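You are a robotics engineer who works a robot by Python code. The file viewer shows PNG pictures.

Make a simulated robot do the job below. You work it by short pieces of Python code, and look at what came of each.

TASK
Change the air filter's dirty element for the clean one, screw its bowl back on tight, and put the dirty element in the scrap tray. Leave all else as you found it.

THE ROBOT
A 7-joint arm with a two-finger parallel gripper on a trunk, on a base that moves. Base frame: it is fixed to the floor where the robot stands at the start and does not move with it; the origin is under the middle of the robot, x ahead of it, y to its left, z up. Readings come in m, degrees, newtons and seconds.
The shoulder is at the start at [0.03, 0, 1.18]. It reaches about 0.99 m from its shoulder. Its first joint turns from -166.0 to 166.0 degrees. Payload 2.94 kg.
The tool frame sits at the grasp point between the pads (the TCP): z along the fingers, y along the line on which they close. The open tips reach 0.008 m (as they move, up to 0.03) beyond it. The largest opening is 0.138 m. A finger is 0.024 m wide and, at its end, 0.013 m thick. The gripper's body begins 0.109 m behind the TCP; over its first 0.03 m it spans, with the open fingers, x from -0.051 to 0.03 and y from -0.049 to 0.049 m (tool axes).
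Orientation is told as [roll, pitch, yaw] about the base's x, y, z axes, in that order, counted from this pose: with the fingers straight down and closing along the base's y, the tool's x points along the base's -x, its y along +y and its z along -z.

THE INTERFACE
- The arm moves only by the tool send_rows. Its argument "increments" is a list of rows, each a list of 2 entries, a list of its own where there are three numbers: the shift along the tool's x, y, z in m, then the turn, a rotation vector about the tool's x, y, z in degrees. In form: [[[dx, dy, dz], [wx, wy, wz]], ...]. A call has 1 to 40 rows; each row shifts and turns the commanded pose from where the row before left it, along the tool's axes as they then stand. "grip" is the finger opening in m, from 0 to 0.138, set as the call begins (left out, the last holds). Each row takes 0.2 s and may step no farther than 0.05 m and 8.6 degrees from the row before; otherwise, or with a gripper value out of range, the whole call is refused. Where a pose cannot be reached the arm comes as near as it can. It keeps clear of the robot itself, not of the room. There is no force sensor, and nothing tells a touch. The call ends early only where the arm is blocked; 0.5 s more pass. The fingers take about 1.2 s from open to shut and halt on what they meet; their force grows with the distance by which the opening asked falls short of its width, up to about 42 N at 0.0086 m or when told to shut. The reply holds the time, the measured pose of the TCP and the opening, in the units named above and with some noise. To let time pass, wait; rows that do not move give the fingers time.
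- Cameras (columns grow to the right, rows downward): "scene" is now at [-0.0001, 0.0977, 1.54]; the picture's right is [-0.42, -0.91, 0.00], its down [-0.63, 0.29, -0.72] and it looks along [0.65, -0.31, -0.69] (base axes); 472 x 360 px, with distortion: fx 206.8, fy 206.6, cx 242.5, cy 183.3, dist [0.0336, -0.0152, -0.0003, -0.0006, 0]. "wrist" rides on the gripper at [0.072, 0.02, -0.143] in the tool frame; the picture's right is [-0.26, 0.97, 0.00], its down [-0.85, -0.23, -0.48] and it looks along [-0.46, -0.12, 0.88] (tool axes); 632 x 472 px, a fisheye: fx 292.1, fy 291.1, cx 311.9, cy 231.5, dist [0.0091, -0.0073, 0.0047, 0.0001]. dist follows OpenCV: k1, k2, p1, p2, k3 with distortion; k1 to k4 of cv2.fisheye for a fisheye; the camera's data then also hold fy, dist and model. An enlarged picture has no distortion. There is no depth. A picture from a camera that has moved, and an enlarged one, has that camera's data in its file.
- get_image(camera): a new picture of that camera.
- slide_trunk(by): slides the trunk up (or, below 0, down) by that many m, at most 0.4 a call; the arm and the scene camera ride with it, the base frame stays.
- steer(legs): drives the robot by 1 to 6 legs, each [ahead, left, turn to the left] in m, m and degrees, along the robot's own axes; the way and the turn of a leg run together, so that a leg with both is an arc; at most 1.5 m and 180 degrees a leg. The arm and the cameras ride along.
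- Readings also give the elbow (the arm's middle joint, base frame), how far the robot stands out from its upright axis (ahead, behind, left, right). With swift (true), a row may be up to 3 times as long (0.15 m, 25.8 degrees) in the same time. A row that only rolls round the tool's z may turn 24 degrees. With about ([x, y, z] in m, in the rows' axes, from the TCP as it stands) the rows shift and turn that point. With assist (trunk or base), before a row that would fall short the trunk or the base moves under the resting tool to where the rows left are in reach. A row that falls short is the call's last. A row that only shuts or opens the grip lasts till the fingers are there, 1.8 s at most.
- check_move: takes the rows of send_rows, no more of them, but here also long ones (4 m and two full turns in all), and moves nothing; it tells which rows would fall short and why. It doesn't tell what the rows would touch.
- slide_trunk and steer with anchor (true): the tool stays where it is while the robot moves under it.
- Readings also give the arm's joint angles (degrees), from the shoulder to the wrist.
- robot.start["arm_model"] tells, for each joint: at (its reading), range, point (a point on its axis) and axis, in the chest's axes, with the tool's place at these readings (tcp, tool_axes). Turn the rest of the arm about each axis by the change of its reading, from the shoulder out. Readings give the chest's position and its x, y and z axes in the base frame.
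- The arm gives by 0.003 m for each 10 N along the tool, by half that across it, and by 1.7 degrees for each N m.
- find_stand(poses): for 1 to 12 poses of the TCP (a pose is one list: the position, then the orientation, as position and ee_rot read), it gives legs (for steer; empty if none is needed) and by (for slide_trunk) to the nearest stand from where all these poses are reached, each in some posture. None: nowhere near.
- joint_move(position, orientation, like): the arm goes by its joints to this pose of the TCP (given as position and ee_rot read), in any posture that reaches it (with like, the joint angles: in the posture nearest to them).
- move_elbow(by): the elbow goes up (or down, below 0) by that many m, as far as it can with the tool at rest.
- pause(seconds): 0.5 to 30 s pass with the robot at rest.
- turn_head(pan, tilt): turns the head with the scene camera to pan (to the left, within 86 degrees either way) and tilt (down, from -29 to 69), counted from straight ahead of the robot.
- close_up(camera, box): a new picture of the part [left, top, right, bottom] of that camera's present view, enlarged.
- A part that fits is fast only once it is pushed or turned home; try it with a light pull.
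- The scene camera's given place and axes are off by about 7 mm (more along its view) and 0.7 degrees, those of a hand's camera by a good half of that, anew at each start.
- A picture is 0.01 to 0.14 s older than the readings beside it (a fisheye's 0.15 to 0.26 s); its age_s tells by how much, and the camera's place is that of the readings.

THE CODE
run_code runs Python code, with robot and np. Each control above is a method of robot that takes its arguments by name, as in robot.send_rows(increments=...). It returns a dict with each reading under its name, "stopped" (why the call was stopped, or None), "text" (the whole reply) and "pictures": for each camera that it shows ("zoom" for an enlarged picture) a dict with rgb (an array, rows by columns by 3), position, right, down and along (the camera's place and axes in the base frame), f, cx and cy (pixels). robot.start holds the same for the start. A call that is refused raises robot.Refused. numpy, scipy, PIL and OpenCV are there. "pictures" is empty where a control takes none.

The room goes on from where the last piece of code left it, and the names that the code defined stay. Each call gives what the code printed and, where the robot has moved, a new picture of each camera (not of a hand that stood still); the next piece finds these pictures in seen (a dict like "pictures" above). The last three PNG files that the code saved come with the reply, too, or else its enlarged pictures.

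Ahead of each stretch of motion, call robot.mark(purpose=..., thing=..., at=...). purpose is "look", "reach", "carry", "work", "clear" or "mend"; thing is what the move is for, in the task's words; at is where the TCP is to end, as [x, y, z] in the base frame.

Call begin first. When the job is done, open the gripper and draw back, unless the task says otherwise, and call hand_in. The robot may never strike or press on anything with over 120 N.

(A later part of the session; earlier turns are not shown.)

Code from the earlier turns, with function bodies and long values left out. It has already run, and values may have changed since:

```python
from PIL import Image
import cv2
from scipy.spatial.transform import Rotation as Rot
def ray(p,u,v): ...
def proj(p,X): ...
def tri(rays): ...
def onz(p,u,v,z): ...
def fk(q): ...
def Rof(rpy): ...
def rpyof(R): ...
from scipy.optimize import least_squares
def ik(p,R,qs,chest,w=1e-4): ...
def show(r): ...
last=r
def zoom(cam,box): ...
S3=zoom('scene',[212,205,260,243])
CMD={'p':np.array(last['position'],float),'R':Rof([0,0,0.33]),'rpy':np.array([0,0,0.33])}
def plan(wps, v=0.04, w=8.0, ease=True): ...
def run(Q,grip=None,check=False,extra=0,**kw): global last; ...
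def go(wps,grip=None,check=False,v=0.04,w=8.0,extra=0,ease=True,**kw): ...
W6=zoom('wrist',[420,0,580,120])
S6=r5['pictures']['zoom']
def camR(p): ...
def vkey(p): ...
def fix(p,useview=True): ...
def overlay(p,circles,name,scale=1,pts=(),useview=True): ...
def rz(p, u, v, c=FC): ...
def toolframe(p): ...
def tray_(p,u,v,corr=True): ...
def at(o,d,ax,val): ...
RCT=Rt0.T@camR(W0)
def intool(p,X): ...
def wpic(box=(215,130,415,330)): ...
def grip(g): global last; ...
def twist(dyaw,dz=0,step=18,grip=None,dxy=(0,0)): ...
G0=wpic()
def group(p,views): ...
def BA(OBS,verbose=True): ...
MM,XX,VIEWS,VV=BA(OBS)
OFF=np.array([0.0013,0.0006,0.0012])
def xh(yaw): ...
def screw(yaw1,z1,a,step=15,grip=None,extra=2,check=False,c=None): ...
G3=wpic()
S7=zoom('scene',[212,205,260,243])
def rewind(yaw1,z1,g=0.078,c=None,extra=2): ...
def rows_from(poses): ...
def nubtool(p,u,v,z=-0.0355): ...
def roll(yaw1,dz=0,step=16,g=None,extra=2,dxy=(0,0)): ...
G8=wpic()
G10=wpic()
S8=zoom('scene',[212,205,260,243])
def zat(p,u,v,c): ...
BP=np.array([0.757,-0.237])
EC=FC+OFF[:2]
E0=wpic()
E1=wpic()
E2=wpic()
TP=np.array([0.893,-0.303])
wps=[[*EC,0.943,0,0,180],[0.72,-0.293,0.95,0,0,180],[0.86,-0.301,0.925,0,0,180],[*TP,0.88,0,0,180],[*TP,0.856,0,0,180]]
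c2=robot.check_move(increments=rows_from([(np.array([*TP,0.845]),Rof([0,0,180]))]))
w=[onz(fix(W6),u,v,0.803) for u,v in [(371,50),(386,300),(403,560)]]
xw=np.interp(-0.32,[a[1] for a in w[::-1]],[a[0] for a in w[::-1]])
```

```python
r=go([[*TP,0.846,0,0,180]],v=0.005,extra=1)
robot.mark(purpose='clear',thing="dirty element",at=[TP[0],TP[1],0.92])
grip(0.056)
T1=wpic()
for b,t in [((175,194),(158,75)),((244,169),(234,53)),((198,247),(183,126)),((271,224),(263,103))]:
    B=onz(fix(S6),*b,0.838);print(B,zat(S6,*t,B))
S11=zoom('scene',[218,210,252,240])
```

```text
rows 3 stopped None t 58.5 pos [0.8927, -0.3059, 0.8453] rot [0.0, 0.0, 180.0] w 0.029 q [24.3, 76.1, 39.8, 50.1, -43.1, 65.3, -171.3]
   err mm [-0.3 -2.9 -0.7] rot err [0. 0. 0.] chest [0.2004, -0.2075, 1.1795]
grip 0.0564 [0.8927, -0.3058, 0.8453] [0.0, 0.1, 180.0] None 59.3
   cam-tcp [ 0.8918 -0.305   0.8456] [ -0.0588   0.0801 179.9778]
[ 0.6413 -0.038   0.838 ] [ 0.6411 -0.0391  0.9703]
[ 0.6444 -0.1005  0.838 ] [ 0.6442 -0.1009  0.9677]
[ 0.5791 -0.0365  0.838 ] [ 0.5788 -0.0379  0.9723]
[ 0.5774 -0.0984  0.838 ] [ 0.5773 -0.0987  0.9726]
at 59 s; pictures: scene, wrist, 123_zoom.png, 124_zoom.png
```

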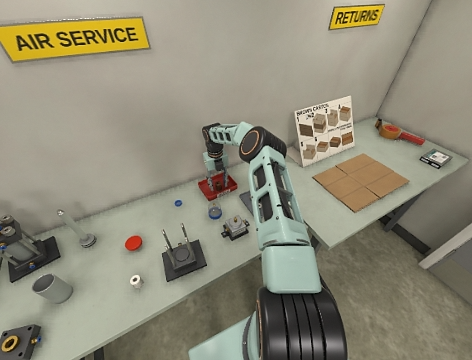

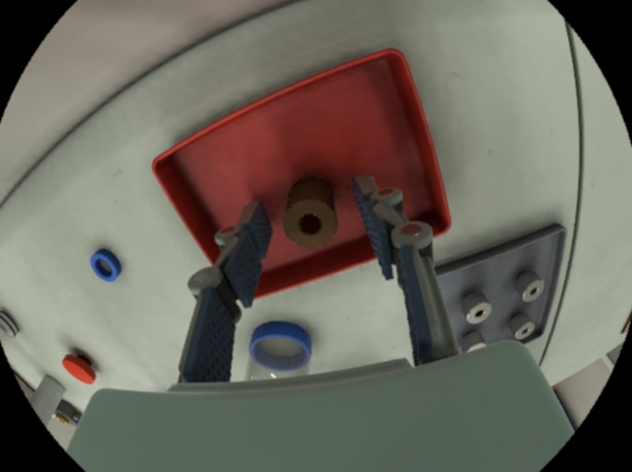

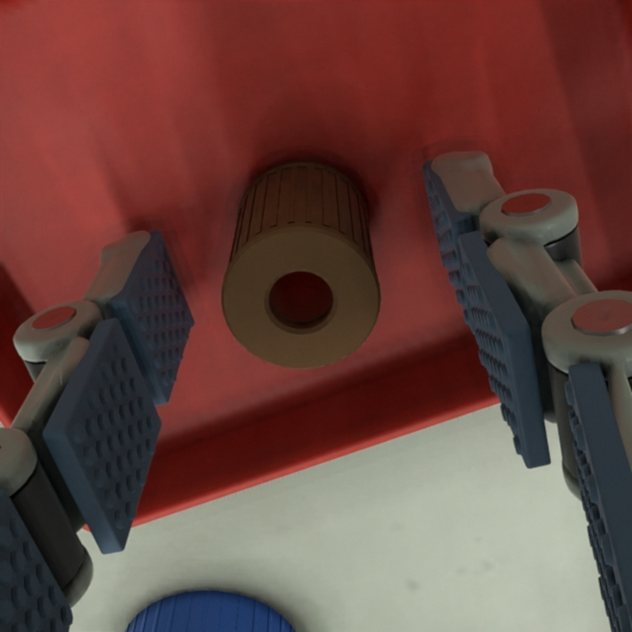

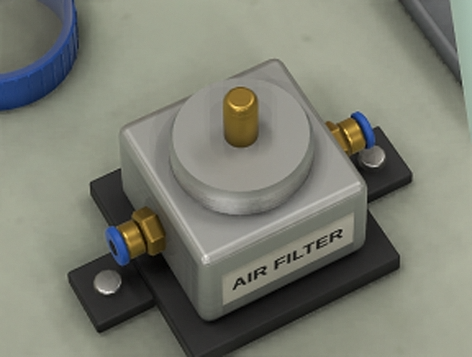

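```python
CE=XX['elem'][:2]+OFF[:2]
wps=[[*TP,0.90,0,0,180],[0.82,-0.16,0.965,0,0,180],[0.73,0.04,0.965,0,0,180],[0.61,0.089,0.925,0,0,180],[*CE,0.885,0,0,180]]
c=go(wps,v=0.04,check=True)
if 'every row' in c['text']:
    robot.mark(purpose='reach',thing="clean element",at=[0.581,0.09,0.841])
    r=go(wps,v=0.04,extra=2)
    C0=wpic();print(last['elbow'])
```

```text
18 every row is in reach
rows 20 stopped None t 63.4 pos [0.5832, 0.0882, 0.8844] rot [0.0, 0.1, 180.0] w 0.0564 q [-7.8, 46.8, 40.4, 110.6, -46.9, 40.4, -102.6]
   err mm [ 0.5 -2.2 -0.6] rot err [-0.  -0.1  0. ] chest [0.2004, -0.2085, 1.1802]
   cam-tcp [0.5828 0.0883 0.8831] [  -0.0758    0.1465 -179.9947]
[0.5061, -0.1478, 1.4081]
at 63 s; pictures: scene, wrist, 129_zoom.png
```

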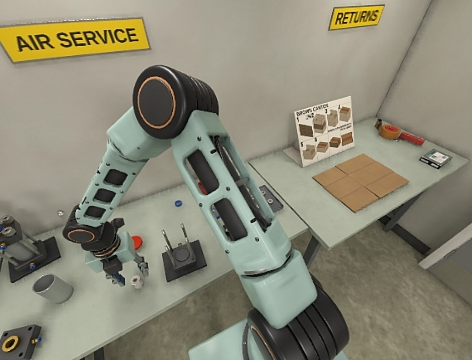

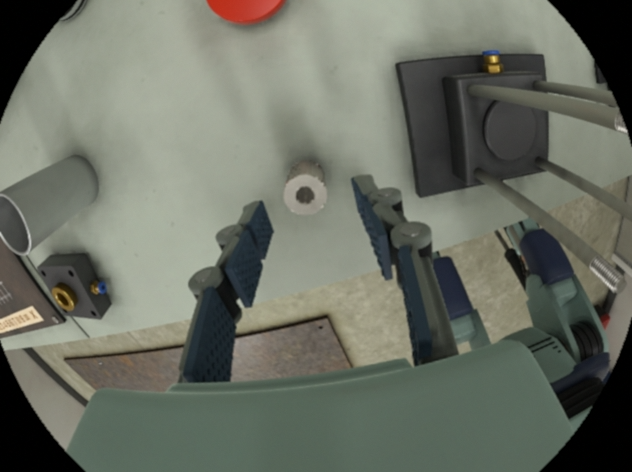

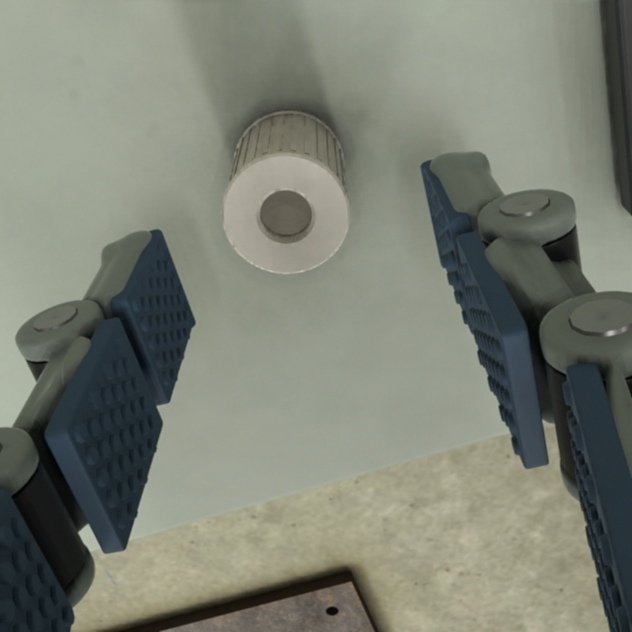

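```python
def fitcircle(p,pts,z):
    P=np.array([nubtool(p,u,v,z)[:2] for u,v in pts])
    s=least_squares(lambda x:np.linalg.norm(P-x[:2],axis=1)-x[2],[*P.mean(0),0.015]);return s.x
print('dirty',fitcircle(E1,[(223,298),(380,298),(301,368),(301,226)],-0.001),nubtool(E1,301,301,-0.001))
for z in (0.039,0.041,0.043): print('clean',fitcircle(C0,[(223,213),(350,213),(286,273),(286,154)],z),nubtool(C0,286,215,z))
t=fitcircle(C0,[(223,213),(350,213),(286,273),(286,154)],0.0415)[:2]-fitcircle(E1,[(223,298),(380,298),(301,368),(301,226)],-0.001)[:2]
d=CMD['R']@np.array([t[0],t[1],0]);print(d)
CE2=CMD['p'][:2]+d[:2]
r=go([[*CE2,0.87,0,0,180],[*CE2,0.8425,0,0,180]],v=0.018,extra=1)
C1=wpic()
```

```text
dirty [-0.      0.      0.0149] [-0.0001 -0.0001 -0.001 ]
clean [ 0.0023 -0.0032  0.0146] [ 0.0025 -0.0032  0.039 ]
clean [ 0.0016 -0.0034  0.0147] [ 0.0017 -0.0035  0.041 ]
clean [ 0.0008 -0.0037  0.0149] [ 0.001  -0.0038  0.043 ]
[0.0014 0.0035 0.    ]
rows 5 stopped None t 64.7 pos [0.5842, 0.0919, 0.8398] rot [0.0, 0.0, -180.0] w 0.0564 q [-11.4, 51.9, 36.0, 108.9, -50.9, 36.7, -99.6]
   err mm [ 0.1 -2.  -2.7] rot err [0. 0. 0.] chest [0.2004, -0.2085, 1.1802]
   cam-tcp [0.5837 0.0925 0.8412] [  -0.0726    0.0695 -179.924 ]
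at 65 s; pictures: scene, wrist, 133_zoom.png
```

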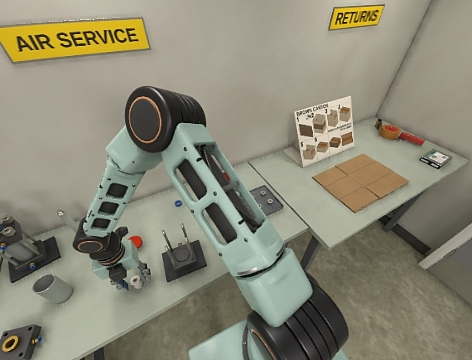

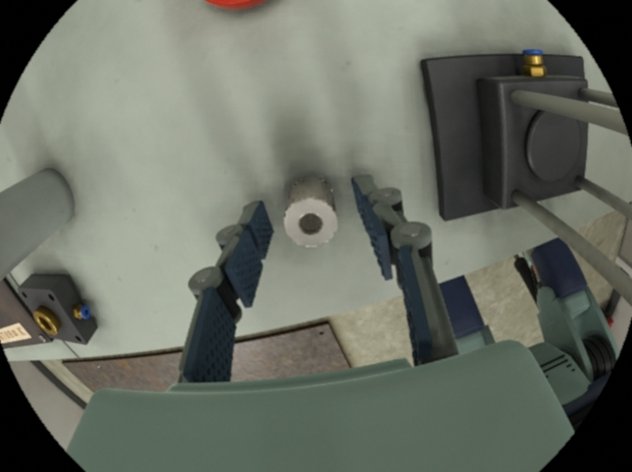

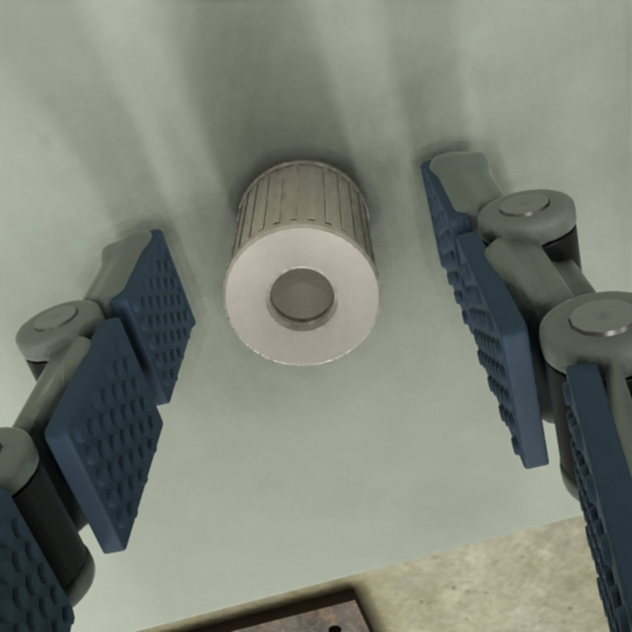

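```python
grip(0.023)
robot.mark(purpose='carry',thing="clean element",at=[0.645,-0.2886,0.898])
wps=[[*CE2,0.90,0,0,180],[0.586,0.075,1.0,0,0,180],[0.60,0.0,1.05,0,0,180],[0.622,-0.14,1.05,0,0,180],[0.643,-0.265,0.995,0,0,180],[*EC,0.955,0,0,180],[*EC,0.929,0,0,180]]
c=go(wps,v=0.04,check=True)
if 'every row' in c['text'] and 0.026<last['width']<0.032:
    r=go(wps,v=0.038,extra=2)
    C2=wpic();S12=zoom('scene',[218,205,252,240])
```

```text
grip 0.0287 [0.5842, 0.092, 0.84] [0.0, 0.1, -180.0] None 65.9
17 every row is in reach
rows 20 stopped None t 70.0 pos [0.6471, -0.2878, 0.9257] rot [0.1, 0.1, -180.0] w 0.0287 q [48.2, 38.7, 45.2, 118.1, -42.8, 40.8, -154.9]
   err mm [ 0.8  0.2 -3.3] rot err [-0.1 -0.1 -0. ] chest [0.2002, -0.2073, 1.1791]
   cam-tcp [ 0.6462 -0.2877  0.9256] [   0.0782    0.0274 -179.9051]
at 70 s; pictures: scene, wrist, 139_zoom.png, 140_zoom.png
```

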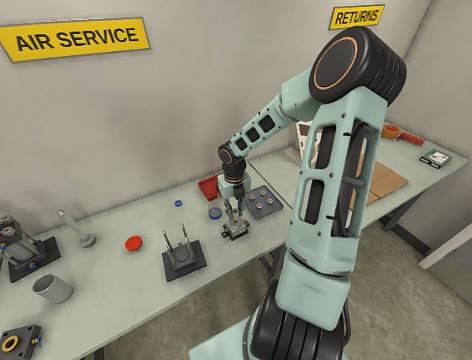

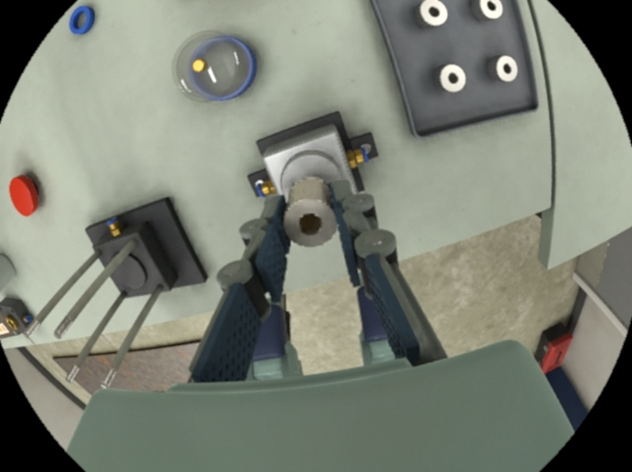

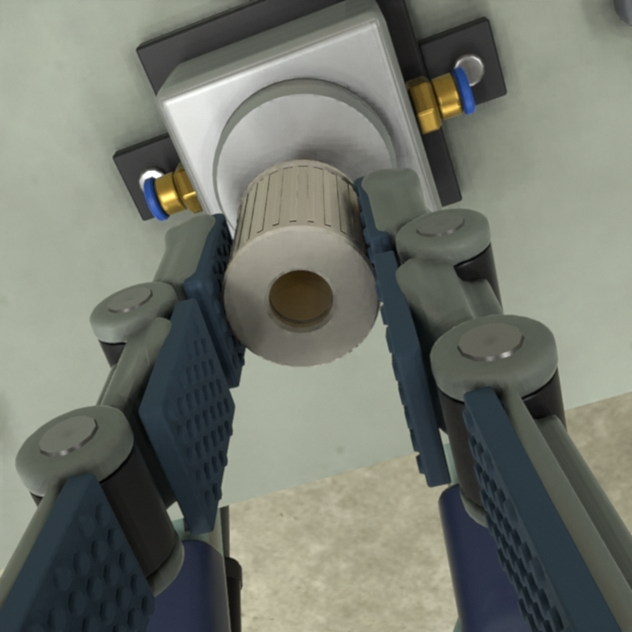

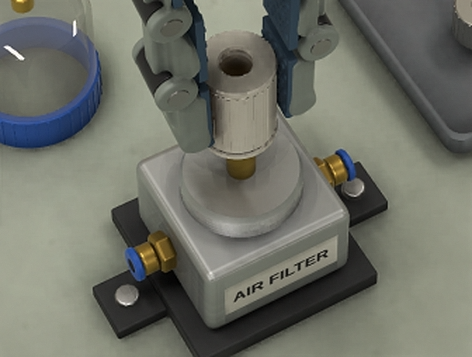

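```python
def locate(p,feats):
    R=toolframe(p)[1]
    rays=[]
    for n,uv in feats.items():
        o,d=tray_(p,*uv);rays.append((XX[n]-R@o,R@d))
    X,e=tri(rays);return X,np.round(np.array(e)*1000,2)
L1=locate(E1,{'pBL':(117,69),'tLB':(92,187),'tRB':(502,35),'tRF':(525,119),'boltR':(484,93)})
L2=locate(E2,{'pBL':(123,64),'tLB':(99,174),'tRB':(495,30),'tRF':(516,111),'boltR':(478,85)})
L3=locate(C2,{'pBL':(136,49),'tLB':(112,155),'tRB':(486,17),'tRF':(507,93),'boltR':(468,70)})
print(L1,L2,L3,sep='\n')
print('clean in hand',fitcircle(C2,[(224,296),(379,296),(301,365),(301,225)],-0.0007))
```

```text
(array([ 0.6449, -0.2886,  0.8991]), array([0.24, 0.07, 0.42, 0.19, 0.43]))
(array([ 0.645 , -0.2886,  0.9091]), array([0.42, 0.67, 0.24, 0.02, 0.51]))
(array([ 0.6445, -0.2878,  0.9264]), array([0.31, 0.4 , 0.15, 0.47, 0.46]))
clean in hand [0.0003 0.0001 0.0147]
at 70 s; pictures: none, as the robot has not moved
```

```python
EC2=CMD['p'][:2]+np.array([0.0001,-0.0007])
r=go([[*EC2,0.9235,0,0,180],[*EC2,0.908,0,0,180]],v=0.005)
if r['position'][2]<0.9115:
    r=go([[*EC2,0.897,0,0,180]],v=0.005,extra=2)
C3=wpic();S13=zoom('scene',[218,205,252,240])
```

```text
rows 6 stopped None t 71.5 pos [0.6462, -0.2894, 0.906] rot [0.0, 0.0, -180.0] w 0.0287 q [46.6, 40.8, 42.8, 118.2, -45.2, 38.7, -153.2]
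   err mm [-0.2 -0.7 -2. ] rot err [0. 0. 0.] chest [0.2004, -0.2073, 1.1791]
rows 6 stopped None t 72.8 pos [0.6452, -0.2889, 0.8996] rot [0.0, 0.1, 180.1] w 0.0287 q [45.8, 41.6, 41.7, 118.1, -46.1, 37.8, -152.4]
   err mm [-1.2 -0.2  2.6] rot err [ 0.  -0.1  0.1] chest [0.1994, -0.2069, 1.1802]
   cam-tcp [ 0.6455 -0.2893  0.8973] [  -0.0145    0.1801 -179.9156]
at 73 s; pictures: scene, wrist, 145_zoom.png, 146_zoom.png
```

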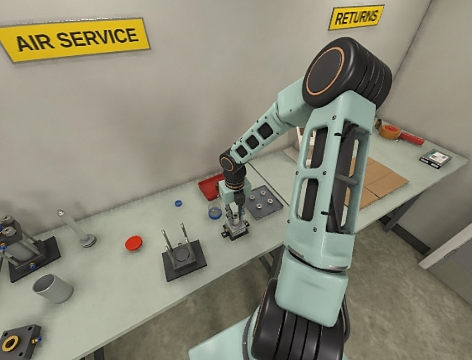

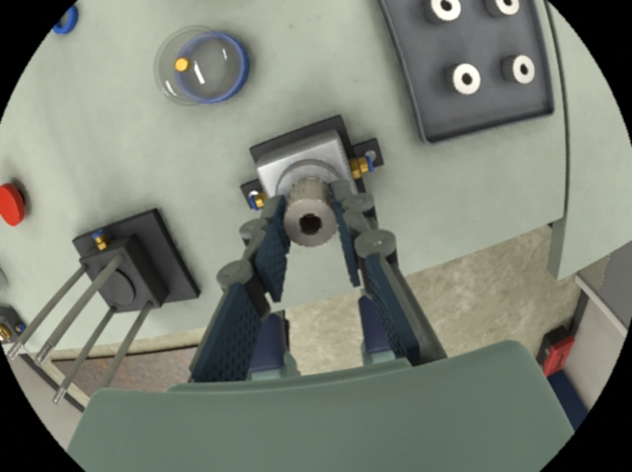

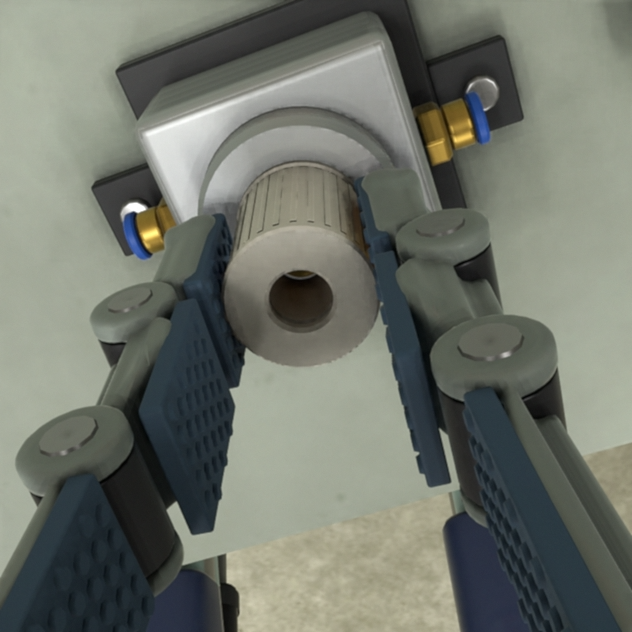

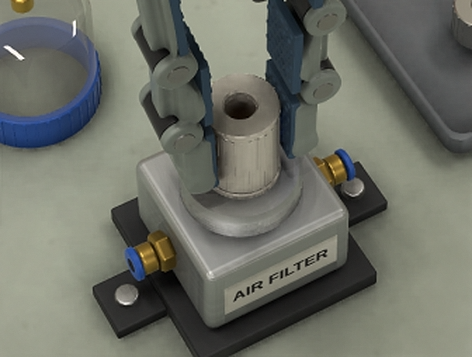

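```python
print(locate(C3,{'pBL':(116,70),'tLB':(91,187),'tRB':(501,36),'tRF':(523,119),'boltR':(482,93)}))
robot.mark(purpose='clear',thing="clean element",at=[0.645,-0.2886,0.94])
grip(0.078)
robot.mark(purpose='reach',thing="air filter's bowl",at=[BP[0],BP[1],0.832])
r=go([[*EC2,0.935,0,0,180],[0.70,-0.262,0.945,0,0,180],[*BP,0.90,0,0,180],[*BP,0.834,0,0,180]],v=0.028,extra=2)
B2=wpic();S14=zoom('scene',[218,205,252,240])
```

```text
(array([ 0.6447, -0.289 ,  0.8995]), array([0.08, 0.08, 0.23, 0.3 , 0.23]))
grip 0.0778 [0.6451, -0.2896, 0.8942] [0.0, 0.1, -180.0] None 73.6
rows 12 stopped None t 76.2 pos [0.7561, -0.2393, 0.832] rot [0.0, 0.1, 180.0] w 0.0777 q [29.7, 59.0, 36.7, 94.5, -48.2, 43.5, -149.3]
   err mm [-0.9 -2.3 -2. ] rot err [-0.  -0.1  0. ] chest [0.2006, -0.2079, 1.1796]
   cam-tcp [ 0.7566 -0.2389  0.8307] [  -0.1369    0.1224 -179.897 ]
at 76 s; pictures: scene, wrist, 151_zoom.png, 152_zoom.png
```

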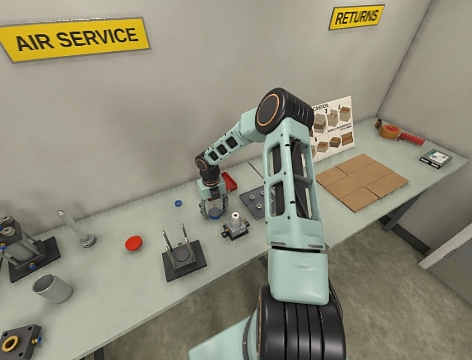

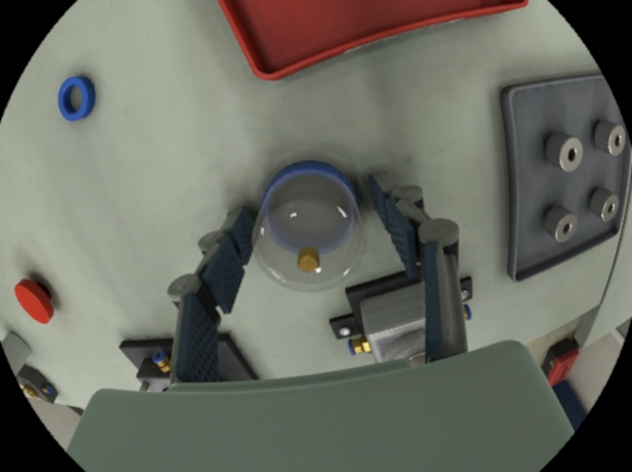

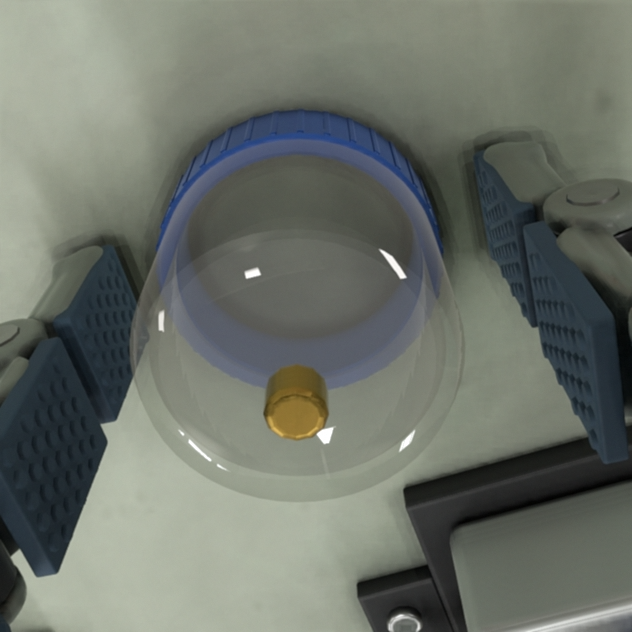

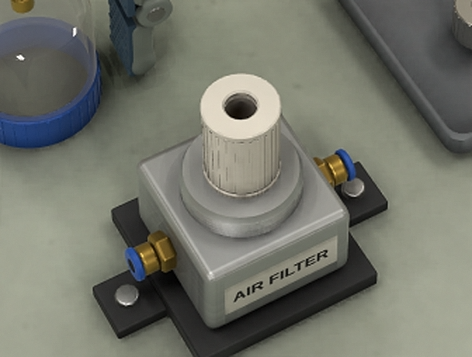

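```python
grip(0.045)
robot.mark(purpose='carry',thing="air filter's bowl",at=[0.645,-0.2886,0.885])
EC3=np.array([0.6464,-0.2884])
r=go([[*BP,0.91,0,0,180],[0.70,-0.265,0.958,0,0,185],[*EC3,0.945,0,0,190],[*EC3,0.897,0,0,190]],v=0.026,extra=2)
B3=wpic();S15=zoom('scene',[218,205,252,240])
```

```text
grip 0.0573 [0.7561, -0.2393, 0.8319] [0.0, 0.1, 180.0] None 76.9
rows 14 stopped None t 79.8 pos [0.6459, -0.2896, 0.8942] rot [0.0, -0.2, -170.0] w 0.0573 q [47.0, 42.8, 43.3, 118.2, -48.4, 38.6, -160.7]
   err mm [-0.5 -1.2 -2.8] rot err [-0.03  0.2  -0.  ] chest [0.2006, -0.2079, 1.1794]
   cam-tcp [ 0.644  -0.2886  0.8942] [  -0.02     -0.1186 -169.9316]
at 80 s; pictures: scene, wrist, 157_zoom.png, 158_zoom.png
```

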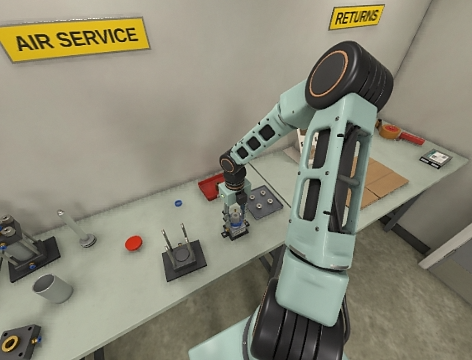

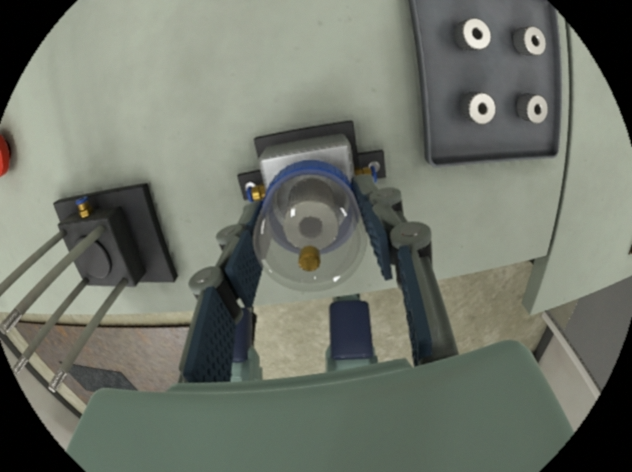

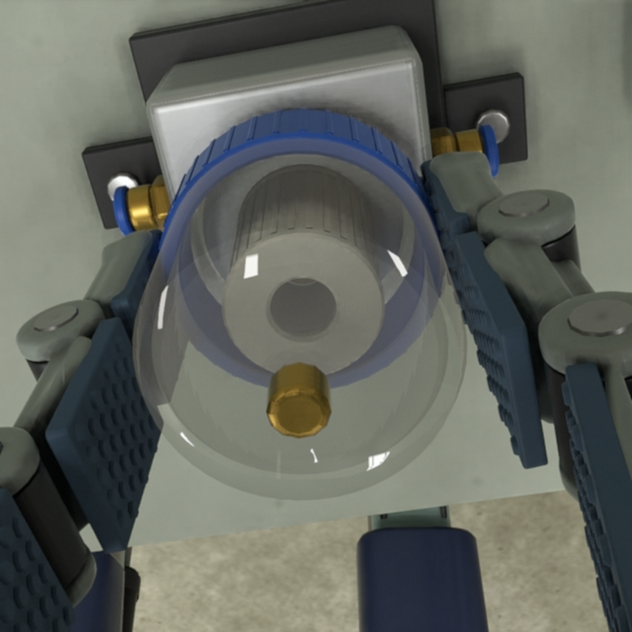

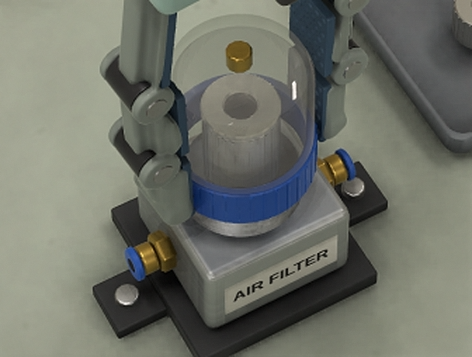

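```python
print('B3',locate(B3,{'pBL':(129,39),'tLB':(83,150),'tRB':(523,74),'tRF':(527,158),'boltR':(492,125)}))
print('G10',locate(G10,{'pBL':(121,46),'tLB':(75,159),'tRB':(524,79),'tRF':(529,166),'boltR':(494,132)}))
print('G8',locate(G8,{'pBL':(120,49),'tLB':(71,163),'tRB':(532,84),'tRF':(537,175),'boltR':(500,140)}))
print('G0',locate(G0,{'pBL':(95,152),'tRB':(484,8),'tRF':(530,92),'boltR':(478,73)}))
print('G3',locate(G3,{'pBL':(97,150),'tRB':(482,5),'tRF':(528,88),'boltR':(476,70)}))
def blue_top(p):
    a=p['rgb'].astype(float);m=(a[...,2]-a[...,0]>45)&(a[...,2]>90);pts=[]
    for u in range(215,392,6):
        v=np.where(m[95:200,u])[0]
        if len(v): pts.append((u,v[0]+95-0.5))
    return pts
for n,p in [('G0',G0),('G8',G8),('G10',G10),('B3',B3)]:
    pts=blue_top(p)
    for z in (0.030,):
        P=np.array([nubtool(p,u,v,z)[:2] for u,v in pts]);s=least_squares(lambda x:np.linalg.norm(P-x[:2],axis=1)-0.029,[0,0],loss='soft_l1',f_scale=0.0002);print(n,s.x)
print(nubtool(G10,298,408),nubtool(B3,298,412))
```

```text
B3 (array([ 0.6444, -0.2881,  0.8954]), array([0.6 , 0.52, 0.39, 0.25, 0.2 ]))
G10 (array([ 0.6444, -0.2889,  0.8892]), array([0.88, 0.35, 0.18, 0.27, 0.1 ]))
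G8 (array([ 0.6447, -0.2885,  0.8831]), array([0.3 , 1.12, 0.14, 0.45, 0.49]))
G0 (array([ 0.6479, -0.2893,  0.8806]), array([0.2 , 0.22, 0.28, 0.27]))
G3 (array([ 0.6478, -0.2894,  0.8829]), array([0.49, 0.32, 0.12, 0.24]))
G0 [-0.0036  0.0002]
G8 [-0.0008 -0.    ]
G10 [-0.0007 -0.0001]
B3 [-0.0016  0.0005]
[-0.0009 -0.0005 -0.0355] [-0.0016 -0.0007 -0.0355]
at 80 s; pictures: none, as the robot has not moved
```

```python
EC4=CMD['p'][:2]+np.array([0.0004,-0.0005])
r=go([[*EC4,0.8835,0,0,190]],v=0.005,extra=1)
H0=wpic()
```

```text
rows 5 stopped None t 80.9 pos [0.6456, -0.2899, 0.8837] rot [-0.1, -0.1, -170.0] w 0.0573 q [45.9, 44.2, 41.8, 117.8, -49.7, 37.5, -159.7]
   err mm [-1.2 -1.   0.2] rot err [ 0.08  0.12 -0.  ] chest [0.2003, -0.2079, 1.1794]
   cam-tcp [ 0.6462 -0.2866  0.8829] [  -0.2074   -0.0996 -170.1423]
at 81 s; pictures: scene, wrist, 162_zoom.png
```

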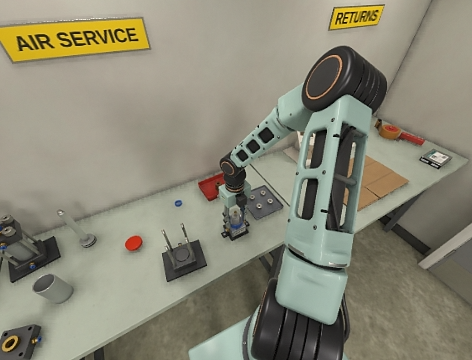

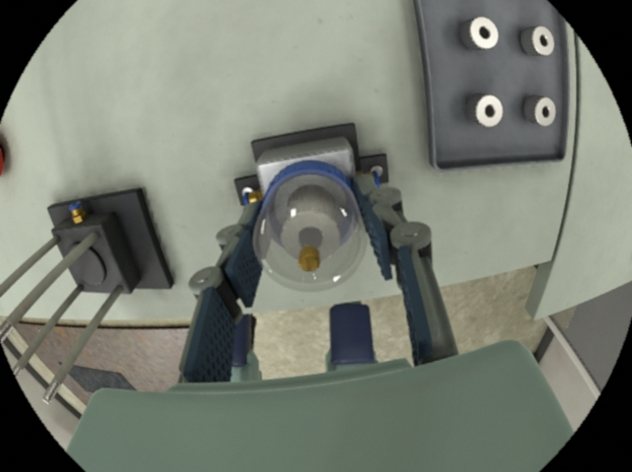

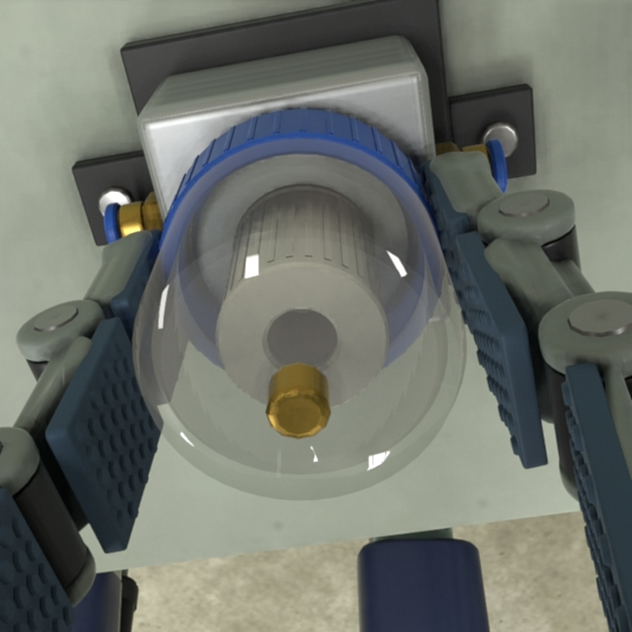

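```python
robot.mark(purpose='work',thing="air filter's bowl",at=[0.645,-0.2886,0.881])
def turn(yaw1,dz,step=16,extra=2,every=6):
    # mostly pure rolls; every few rows a short row that also follows the thread
    y0=CMD['rpy'][2];s=np.sign(yaw1-y0);tot=abs(yaw1-y0);steps=[];k=0
    while sum(a for a,_ in steps)<tot-7:
        steps.append((8.4,1) if k%every==0 else (step,0));k+=1
    steps.append((7,0));sc=tot/sum(a for a,_ in steps);nz=sum(b for _,b in steps)
    p=CMD['p'].copy();y=y0;Q=[]
    for a,b in steps:
        y+=s*a*sc;p=p+np.array([0,0,dz*b/nz]);Q.append(np.r_[p,0,0,y])
    return run(np.array(Q),extra=extra)
turn(-170,-0.003)
H1=wpic()
```

```text
rows 27 stopped None t 86.4 pos [0.6459, -0.2903, 0.8821] rot [0.1, 0.1, -169.6] w 0.0573 q [-22.5, 44.2, -41.3, 118.1, 50.3, 36.9, 116.5]
   err mm [-0.9 -1.4  1.6] rot err [-0.08 -0.12  0.4 ] chest [0.2003, -0.2076, 1.1794]
   cam-tcp [ 0.6445 -0.2882  0.8818] [  -0.1197    0.2051 -169.694 ]
at 86 s; pictures: scene, wrist, 166_zoom.png
```

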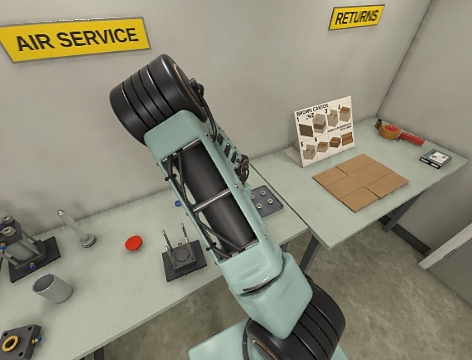

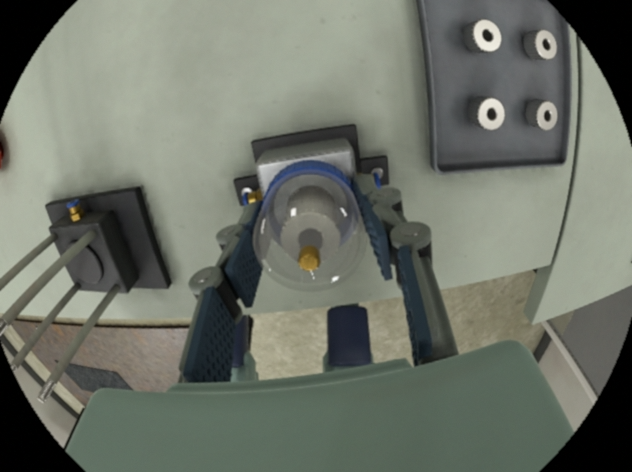

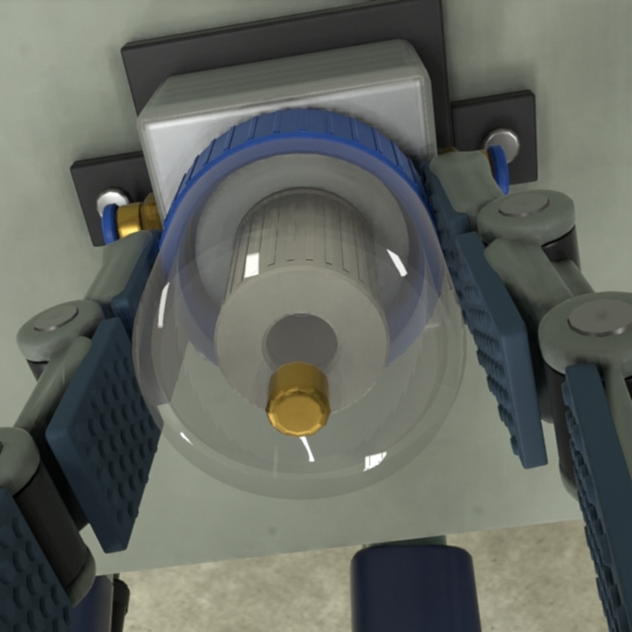

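```python
robot.mark(purpose='reach',thing="air filter's bowl",at=[0.645,-0.2886,0.882])
rewind(190,0.8835,extra=0,c=np.array([0.6464,-0.2885]))
grip(0.045)
H2=wpic()
robot.mark(purpose='work',thing="air filter's bowl",at=[0.645,-0.2886,0.880])
turn(-170,-0.003)
H3=wpic()
```

```text
rows 18 stopped None t 91.0 pos [0.6457, -0.2907, 0.8817] rot [-0.2, -0.1, -169.8] w 0.078 q [46.6, 44.9, 42.6, 117.9, -51.0, 37.7, -159.0]
   err mm [-0.7 -2.2 -1.8] rot err [0.18 0.13 0.2 ] chest [0.2006, -0.2082, 1.1793]
grip 0.0574 [0.6454, -0.2905, 0.8816] [-0.2, 0.1, -170.1] None 91.8
   cam-tcp [ 0.6448 -0.2887  0.8809] [  -0.23     -0.0509 -170.0492]
rows 27 stopped None t 97.3 pos [0.6463, -0.2899, 0.879] rot [-0.1, -0.1, -170.4] w 0.0574 q [-22.7, 44.7, -41.6, 117.9, 50.8, 37.2, 116.9]
   err mm [-0.1 -1.4 -1.5] rot err [ 0.08  0.12 -0.4 ] chest [0.2001, -0.2081, 1.1789]
   cam-tcp [ 0.6456 -0.2894  0.879 ] [  -0.135     0.0363 -170.3538]
at 97 s; pictures: scene, wrist, 171_zoom.png, 174_zoom.png
```

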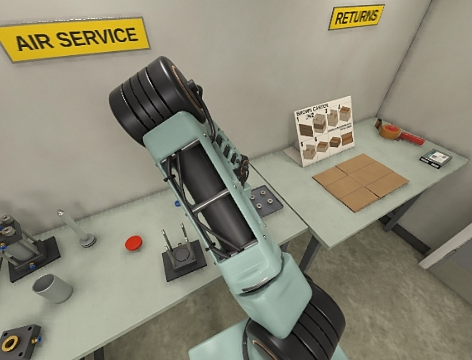

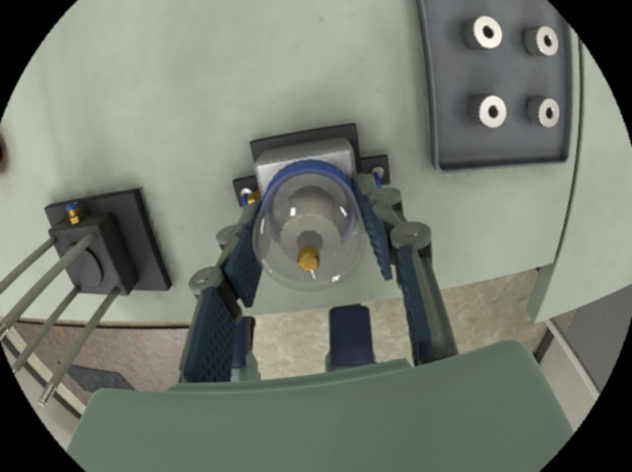

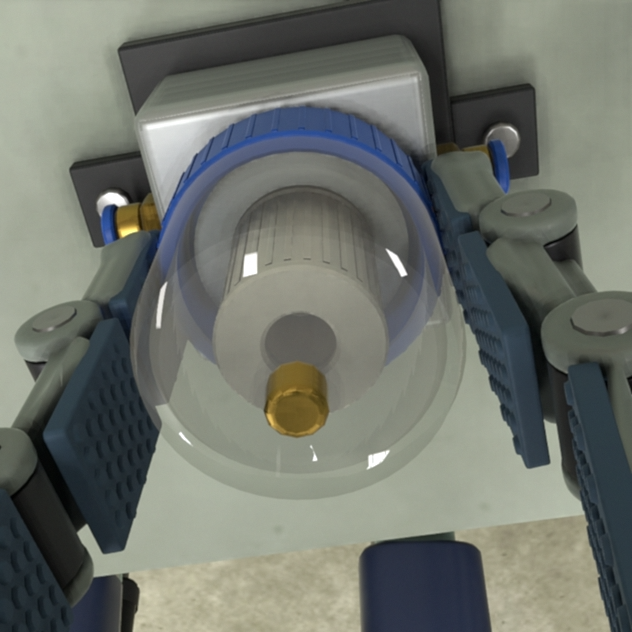

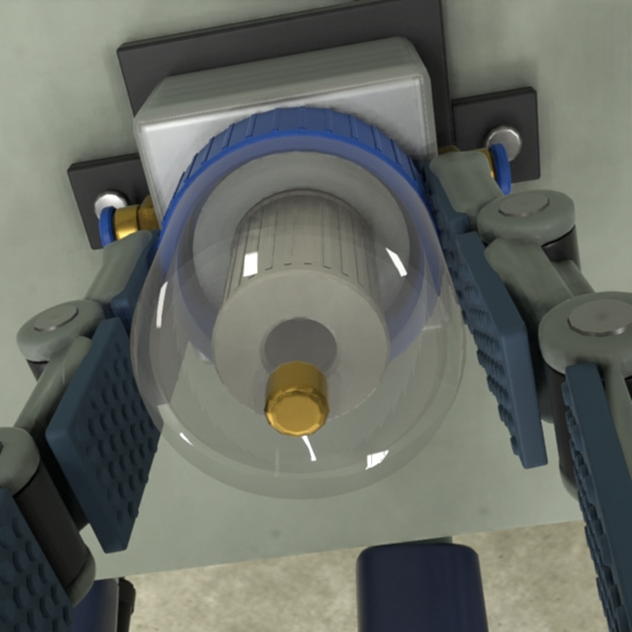

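```python
robot.mark(purpose='reach',thing="air filter's bowl",at=[0.645,-0.2886,0.880])
rewind(195,0.8825,extra=0,c=np.array([0.6464,-0.2883]))
grip(0.045)
H4=wpic()
S16=zoom('scene',[212,205,260,243])
def track(a,b,box):
    l,t,r_,bt=box;A=cv2.resize(a['rgb'],None,fx=4,fy=4,interpolation=cv2.INTER_CUBIC).astype(np.float32);B=cv2.resize(b['rgb'],None,fx=4,fy=4,interpolation=cv2.INTER_CUBIC).astype(np.float32)
    if box==NB: A=A[...,0]-A[...,2];B=B[...,0]-B[...,2]
    m=cv2.matchTemplate(B[(t-20)*4:(bt+20)*4,(l-20)*4:(r_+20)*4],A[t*4:bt*4,l*4:r_*4],cv2.TM_CCOEFF_NORMED);y,x=np.unravel_index(m.argmax(),m.shape);return np.array([x,y])/4-20
NB=(212,58,246,95)
def nubc(p):
    a=p['rgb'][35:105,205:255].astype(float);w=np.clip((a[...,0]-a[...,2]-45)/25,0,1);ys,xs=np.mgrid[35:105,205:255];return np.array([(w*xs).sum(),(w*ys).sum()])/w.sum()
for n,S in [('tight',S3),('360',S7),('free',S8),('now',S16)]:
    h=track(S3,S,(200,225,335,300));print(n,h,nubc(S)-nubc(S3)-h)
```

```text
rows 19 stopped None t 102.0 pos [0.6442, -0.2906, 0.88] rot [-0.1, 0.1, -164.5] w 0.0781 q [47.1, 45.1, 43.3, 118.2, -52.2, 37.9, -163.1]
   err mm [-2.2 -2.3 -2.5] rot err [ 0.12 -0.07  0.5 ] chest [0.2005, -0.208, 1.1788]
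grip 0.0571 [0.6443, -0.2905, 0.88] [0.0, 0.1, -164.5] None 103.0
   cam-tcp [ 0.6448 -0.288   0.8798] [  -0.0542    0.1776 -164.646 ]
tight [0. 0.] [0. 0.]
360 [-0.25  1.25] [ 0.1494 -3.6534]
free [-0.25  1.  ] [  0.8451 -13.3026]
now [-0.5  0. ] [-0.1283 -2.5824]
at 103 s; pictures: scene, wrist, 179_zoom.png, 180_zoom.png
```

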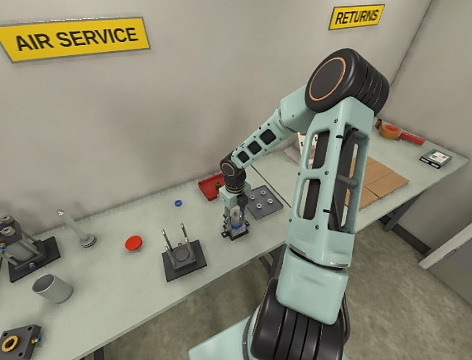

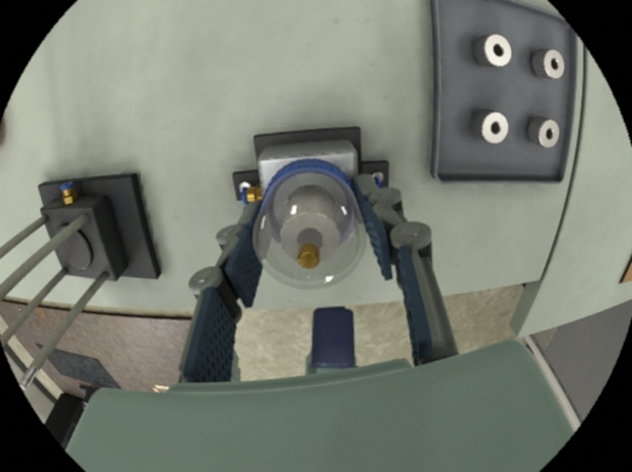

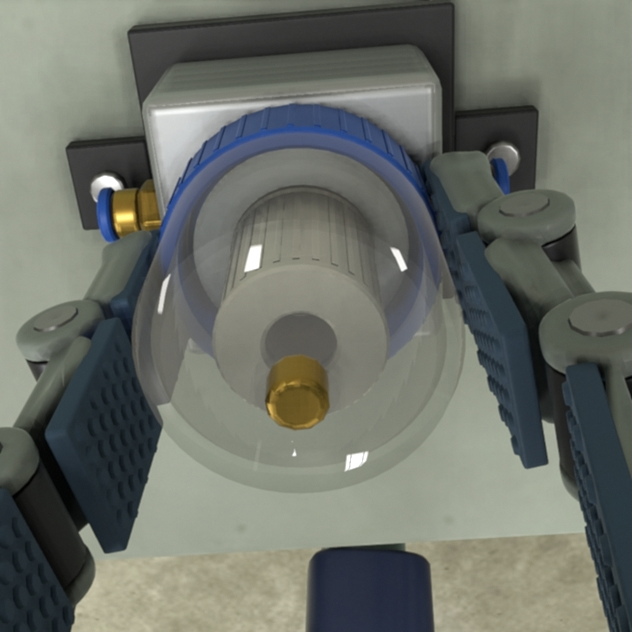

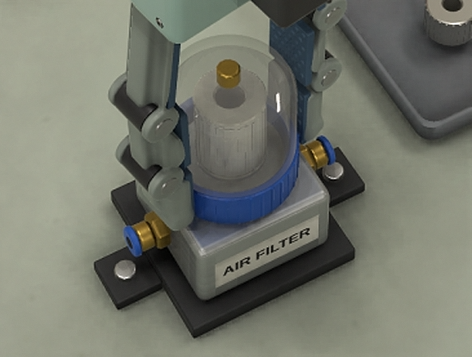

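```python
robot.mark(purpose='work',thing="air filter's bowl",at=[0.645,-0.2886,0.878])
def lag(r): return float(np.degrees(Rot.from_matrix(Rof(r['ee_rot'])@CMD['R'].T).as_rotvec())[2])
r=turn(-5,-0.0018,extra=1)
for i in range(8):
    if lag(r)>0.9 or r['stopped']: break
    q=np.r_[CMD['p'],CMD['rpy']]
    r=run(np.array([q+np.array([0,0,-0.0001*k/3,0,0,-7.5*k]) for k in (1,2,3)]),extra=1)
print('yaw',CMD['rpy'][2],'turned',195-CMD['rpy'][2],'lag',lag(r))
H5=wpic()
```

```text
rows 16 stopped None t 106.4 pos [0.6484, -0.2895, 0.8799] rot [0.1, -0.2, -5.2] w 0.0571 q [9.4, 36.0, -2.6, 117.8, 3.8, 26.0, -9.3]
   err mm [ 2.  -1.2 -0.8] rot err [ 0.08 -0.21 -0.2 ] chest [0.1998, -0.2077, 1.179]
rows 4 stopped None t 107.4 pos [0.6482, -0.2899, 0.8798] rot [0.1, -0.2, -27.7] w 0.0571 q [4.7, 36.2, -8.0, 118.0, 10.9, 26.1, 7.1]
   err mm [ 1.8 -1.6 -0.8] rot err [-0.   -0.22 -0.2 ] chest [0.1999, -0.208, 1.179]
rows 4 stopped None t 108.3 pos [0.6475, -0.2897, 0.8792] rot [0.1, -0.4, -50.6] w 0.0571 q [0.0, 36.7, -13.5, 118.0, 17.8, 26.9, 23.8]
   err mm [ 1.1 -1.4 -1.3] rot err [-0.24 -0.33 -0.6 ] chest [0.1998, -0.2081, 1.179]
rows 4 stopped None t 109.2 pos [0.6472, -0.2899, 0.8791] rot [0.1, -0.1, -72.7] w 0.0571 q [-4.5, 37.5, -18.9, 118.0, 24.5, 28.0, 40.5]
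   err mm [ 0.8 -1.6 -1.3] rot err [-0.07 -0.13 -0.2 ] chest [0.1999, -0.208, 1.179]
rows 4 stopped None t 110.1 pos [0.6467, -0.2908, 0.88] rot [0.2, -0.3, -94.9] w 0.0571 q [-8.9, 38.6, -24.2, 118.1, 30.9, 29.3, 57.3]
   err mm [ 0.3 -2.5 -0.3] rot err [-0.32 -0.17  0.1 ] chest [0.2001, -0.208, 1.179]
rows 4 stopped None t 111.0 pos [0.6462, -0.2907, 0.8798] rot [0.0, -0.1, -117.4] w 0.0571 q [-13.1, 40.0, -29.3, 118.1, 37.1, 31.1, 74.7]
   err mm [-0.2 -2.4 -0.4] rot err [-0.09  0.05  0.1 ] chest [0.2, -0.2078, 1.1784]
rows 4 stopped None t 111.9 pos [0.6456, -0.2905, 0.8779] rot [0.1, -0.1, -140.1] w 0.0571 q [-17.9, 42.1, -35.2, 118.0, 43.9, 33.6, 91.9]
   err mm [-0.8 -2.2 -2.2] rot err [-0.14  0.01 -0.1 ] chest [0.2004, -0.2072, 1.1803]
rows 4 stopped None t 112.8 pos [0.6454, -0.2901, 0.8778] rot [0.1, -0.2, -161.5] w 0.0571 q [-21.5, 44.0, -39.7, 117.9, 48.7, 36.0, 109.7]
   err mm [-1.  -1.8 -2.2] rot err [-0.16  0.16  1.  ] chest [0.2002, -0.2072, 1.1803]
yaw -162.49999999999994 turned 357.49999999999994 lag 1.0001732636737046
   cam-tcp [ 0.6455 -0.2909  0.879 ] [   0.0668   -0.1368 -161.5382]
at 113 s; pictures: scene, wrist, 191_zoom.png
```

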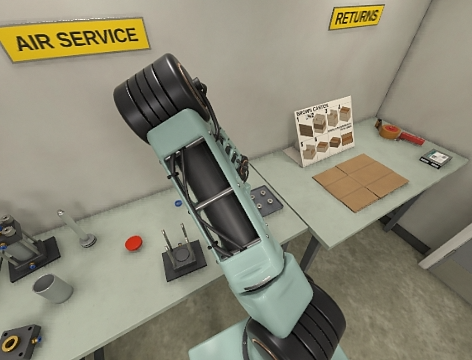

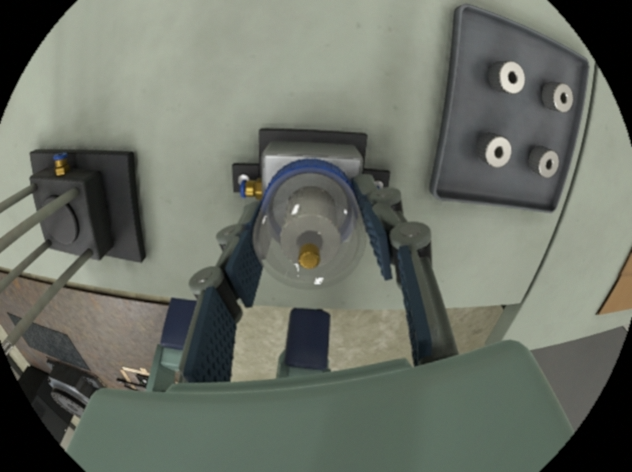

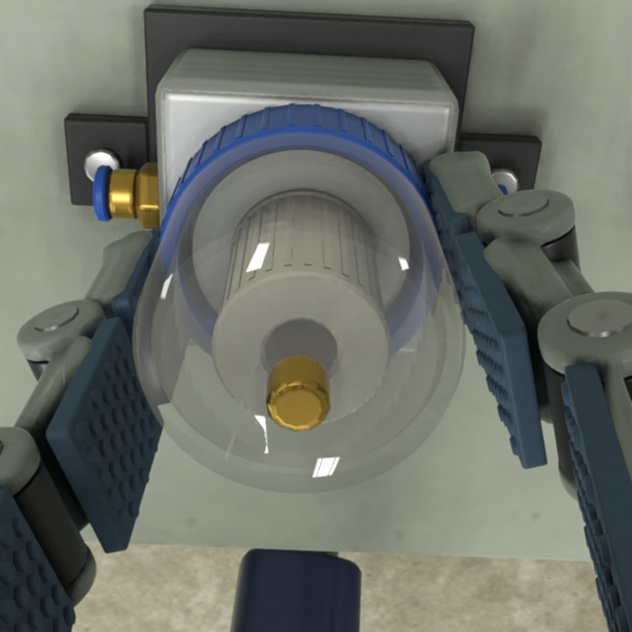

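```python
def knurl(p):
    a=p['rgb'].astype(float).mean(2);th=np.arange(-45,45,0.1);out=[]
    o,_=tray_(p,300,300);Rc=RCT@Rot.from_rotvec(MM[0,3:]).as_matrix()
    for z in (0.022,0.024,0.026,0.028):
        X=np.c_[-0.0003+0.029*np.cos(np.radians(th)),0.029*np.sin(np.radians(th)),np.full(len(th),z)]
        c=(X-o)@Rc;u=p['cx']+p['f']*c[:,0]/c[:,2];v=p['cy']+p['f']*c[:,1]/c[:,2]
        out.append(cv2.remap(a.astype(np.float32),u[None].astype(np.float32),v[None].astype(np.float32),cv2.INTER_LINEAR)[0])
    s=np.mean(out,0);from scipy.ndimage import gaussian_filter1d as gf
    return gf(s,3)-gf(s,30)
def slip(a,b):
    A,B=knurl(a),knurl(b);sh=np.arange(-50,51);c=[np.corrcoef(A[60:-60],B[60+k:len(B)-60+k])[0,1] for k in sh];return sh[np.argmax(c)]*0.1,round(max(c),2)
print(slip(H4,H5),slip(H2,H3),slip(H0,H1),slip(G0,G3))
HS=[H5]
for i in range(1):
    q=np.r_[CMD['p'],CMD['rpy']]
    r=run(np.array([q+np.array([0,0,0,0,0,-2.5*k]) for k in (1,2)]),extra=1);HS.append(wpic());print(lag(r),slip(H5,HS[-1]))
Image.fromarray(np.vstack([h['rgb'][90:200,150:460] for h in [H4]+HS])).resize((930,330*(1+len(HS))),Image.LANCZOS).save('o1.png')
```

```text
(np.float64(0.1), np.float64(0.99)) (np.float64(0.1), np.float64(0.99)) (np.float64(0.0), np.float64(0.99)) (np.float64(-0.5), np.float64(0.61))
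rows 3 stopped None t 113.4 pos [0.6455, -0.29, 0.8778] rot [0.1, -0.1, -165.5] w 0.0571 q [-22.2, 44.4, -40.6, 118.0, 49.6, 36.4, 113.0]
   err mm [-0.9 -1.7 -2.2] rot err [-0.12  0.07  2.  ] chest [0.2005, -0.2072, 1.1802]
   cam-tcp [ 0.6441 -0.2885  0.8781] [  -0.0235   -0.1449 -165.4316]
2.0000862510302966 (np.float64(0.0), np.float64(1.0))
at 113 s; pictures: scene, wrist, o1.png
```

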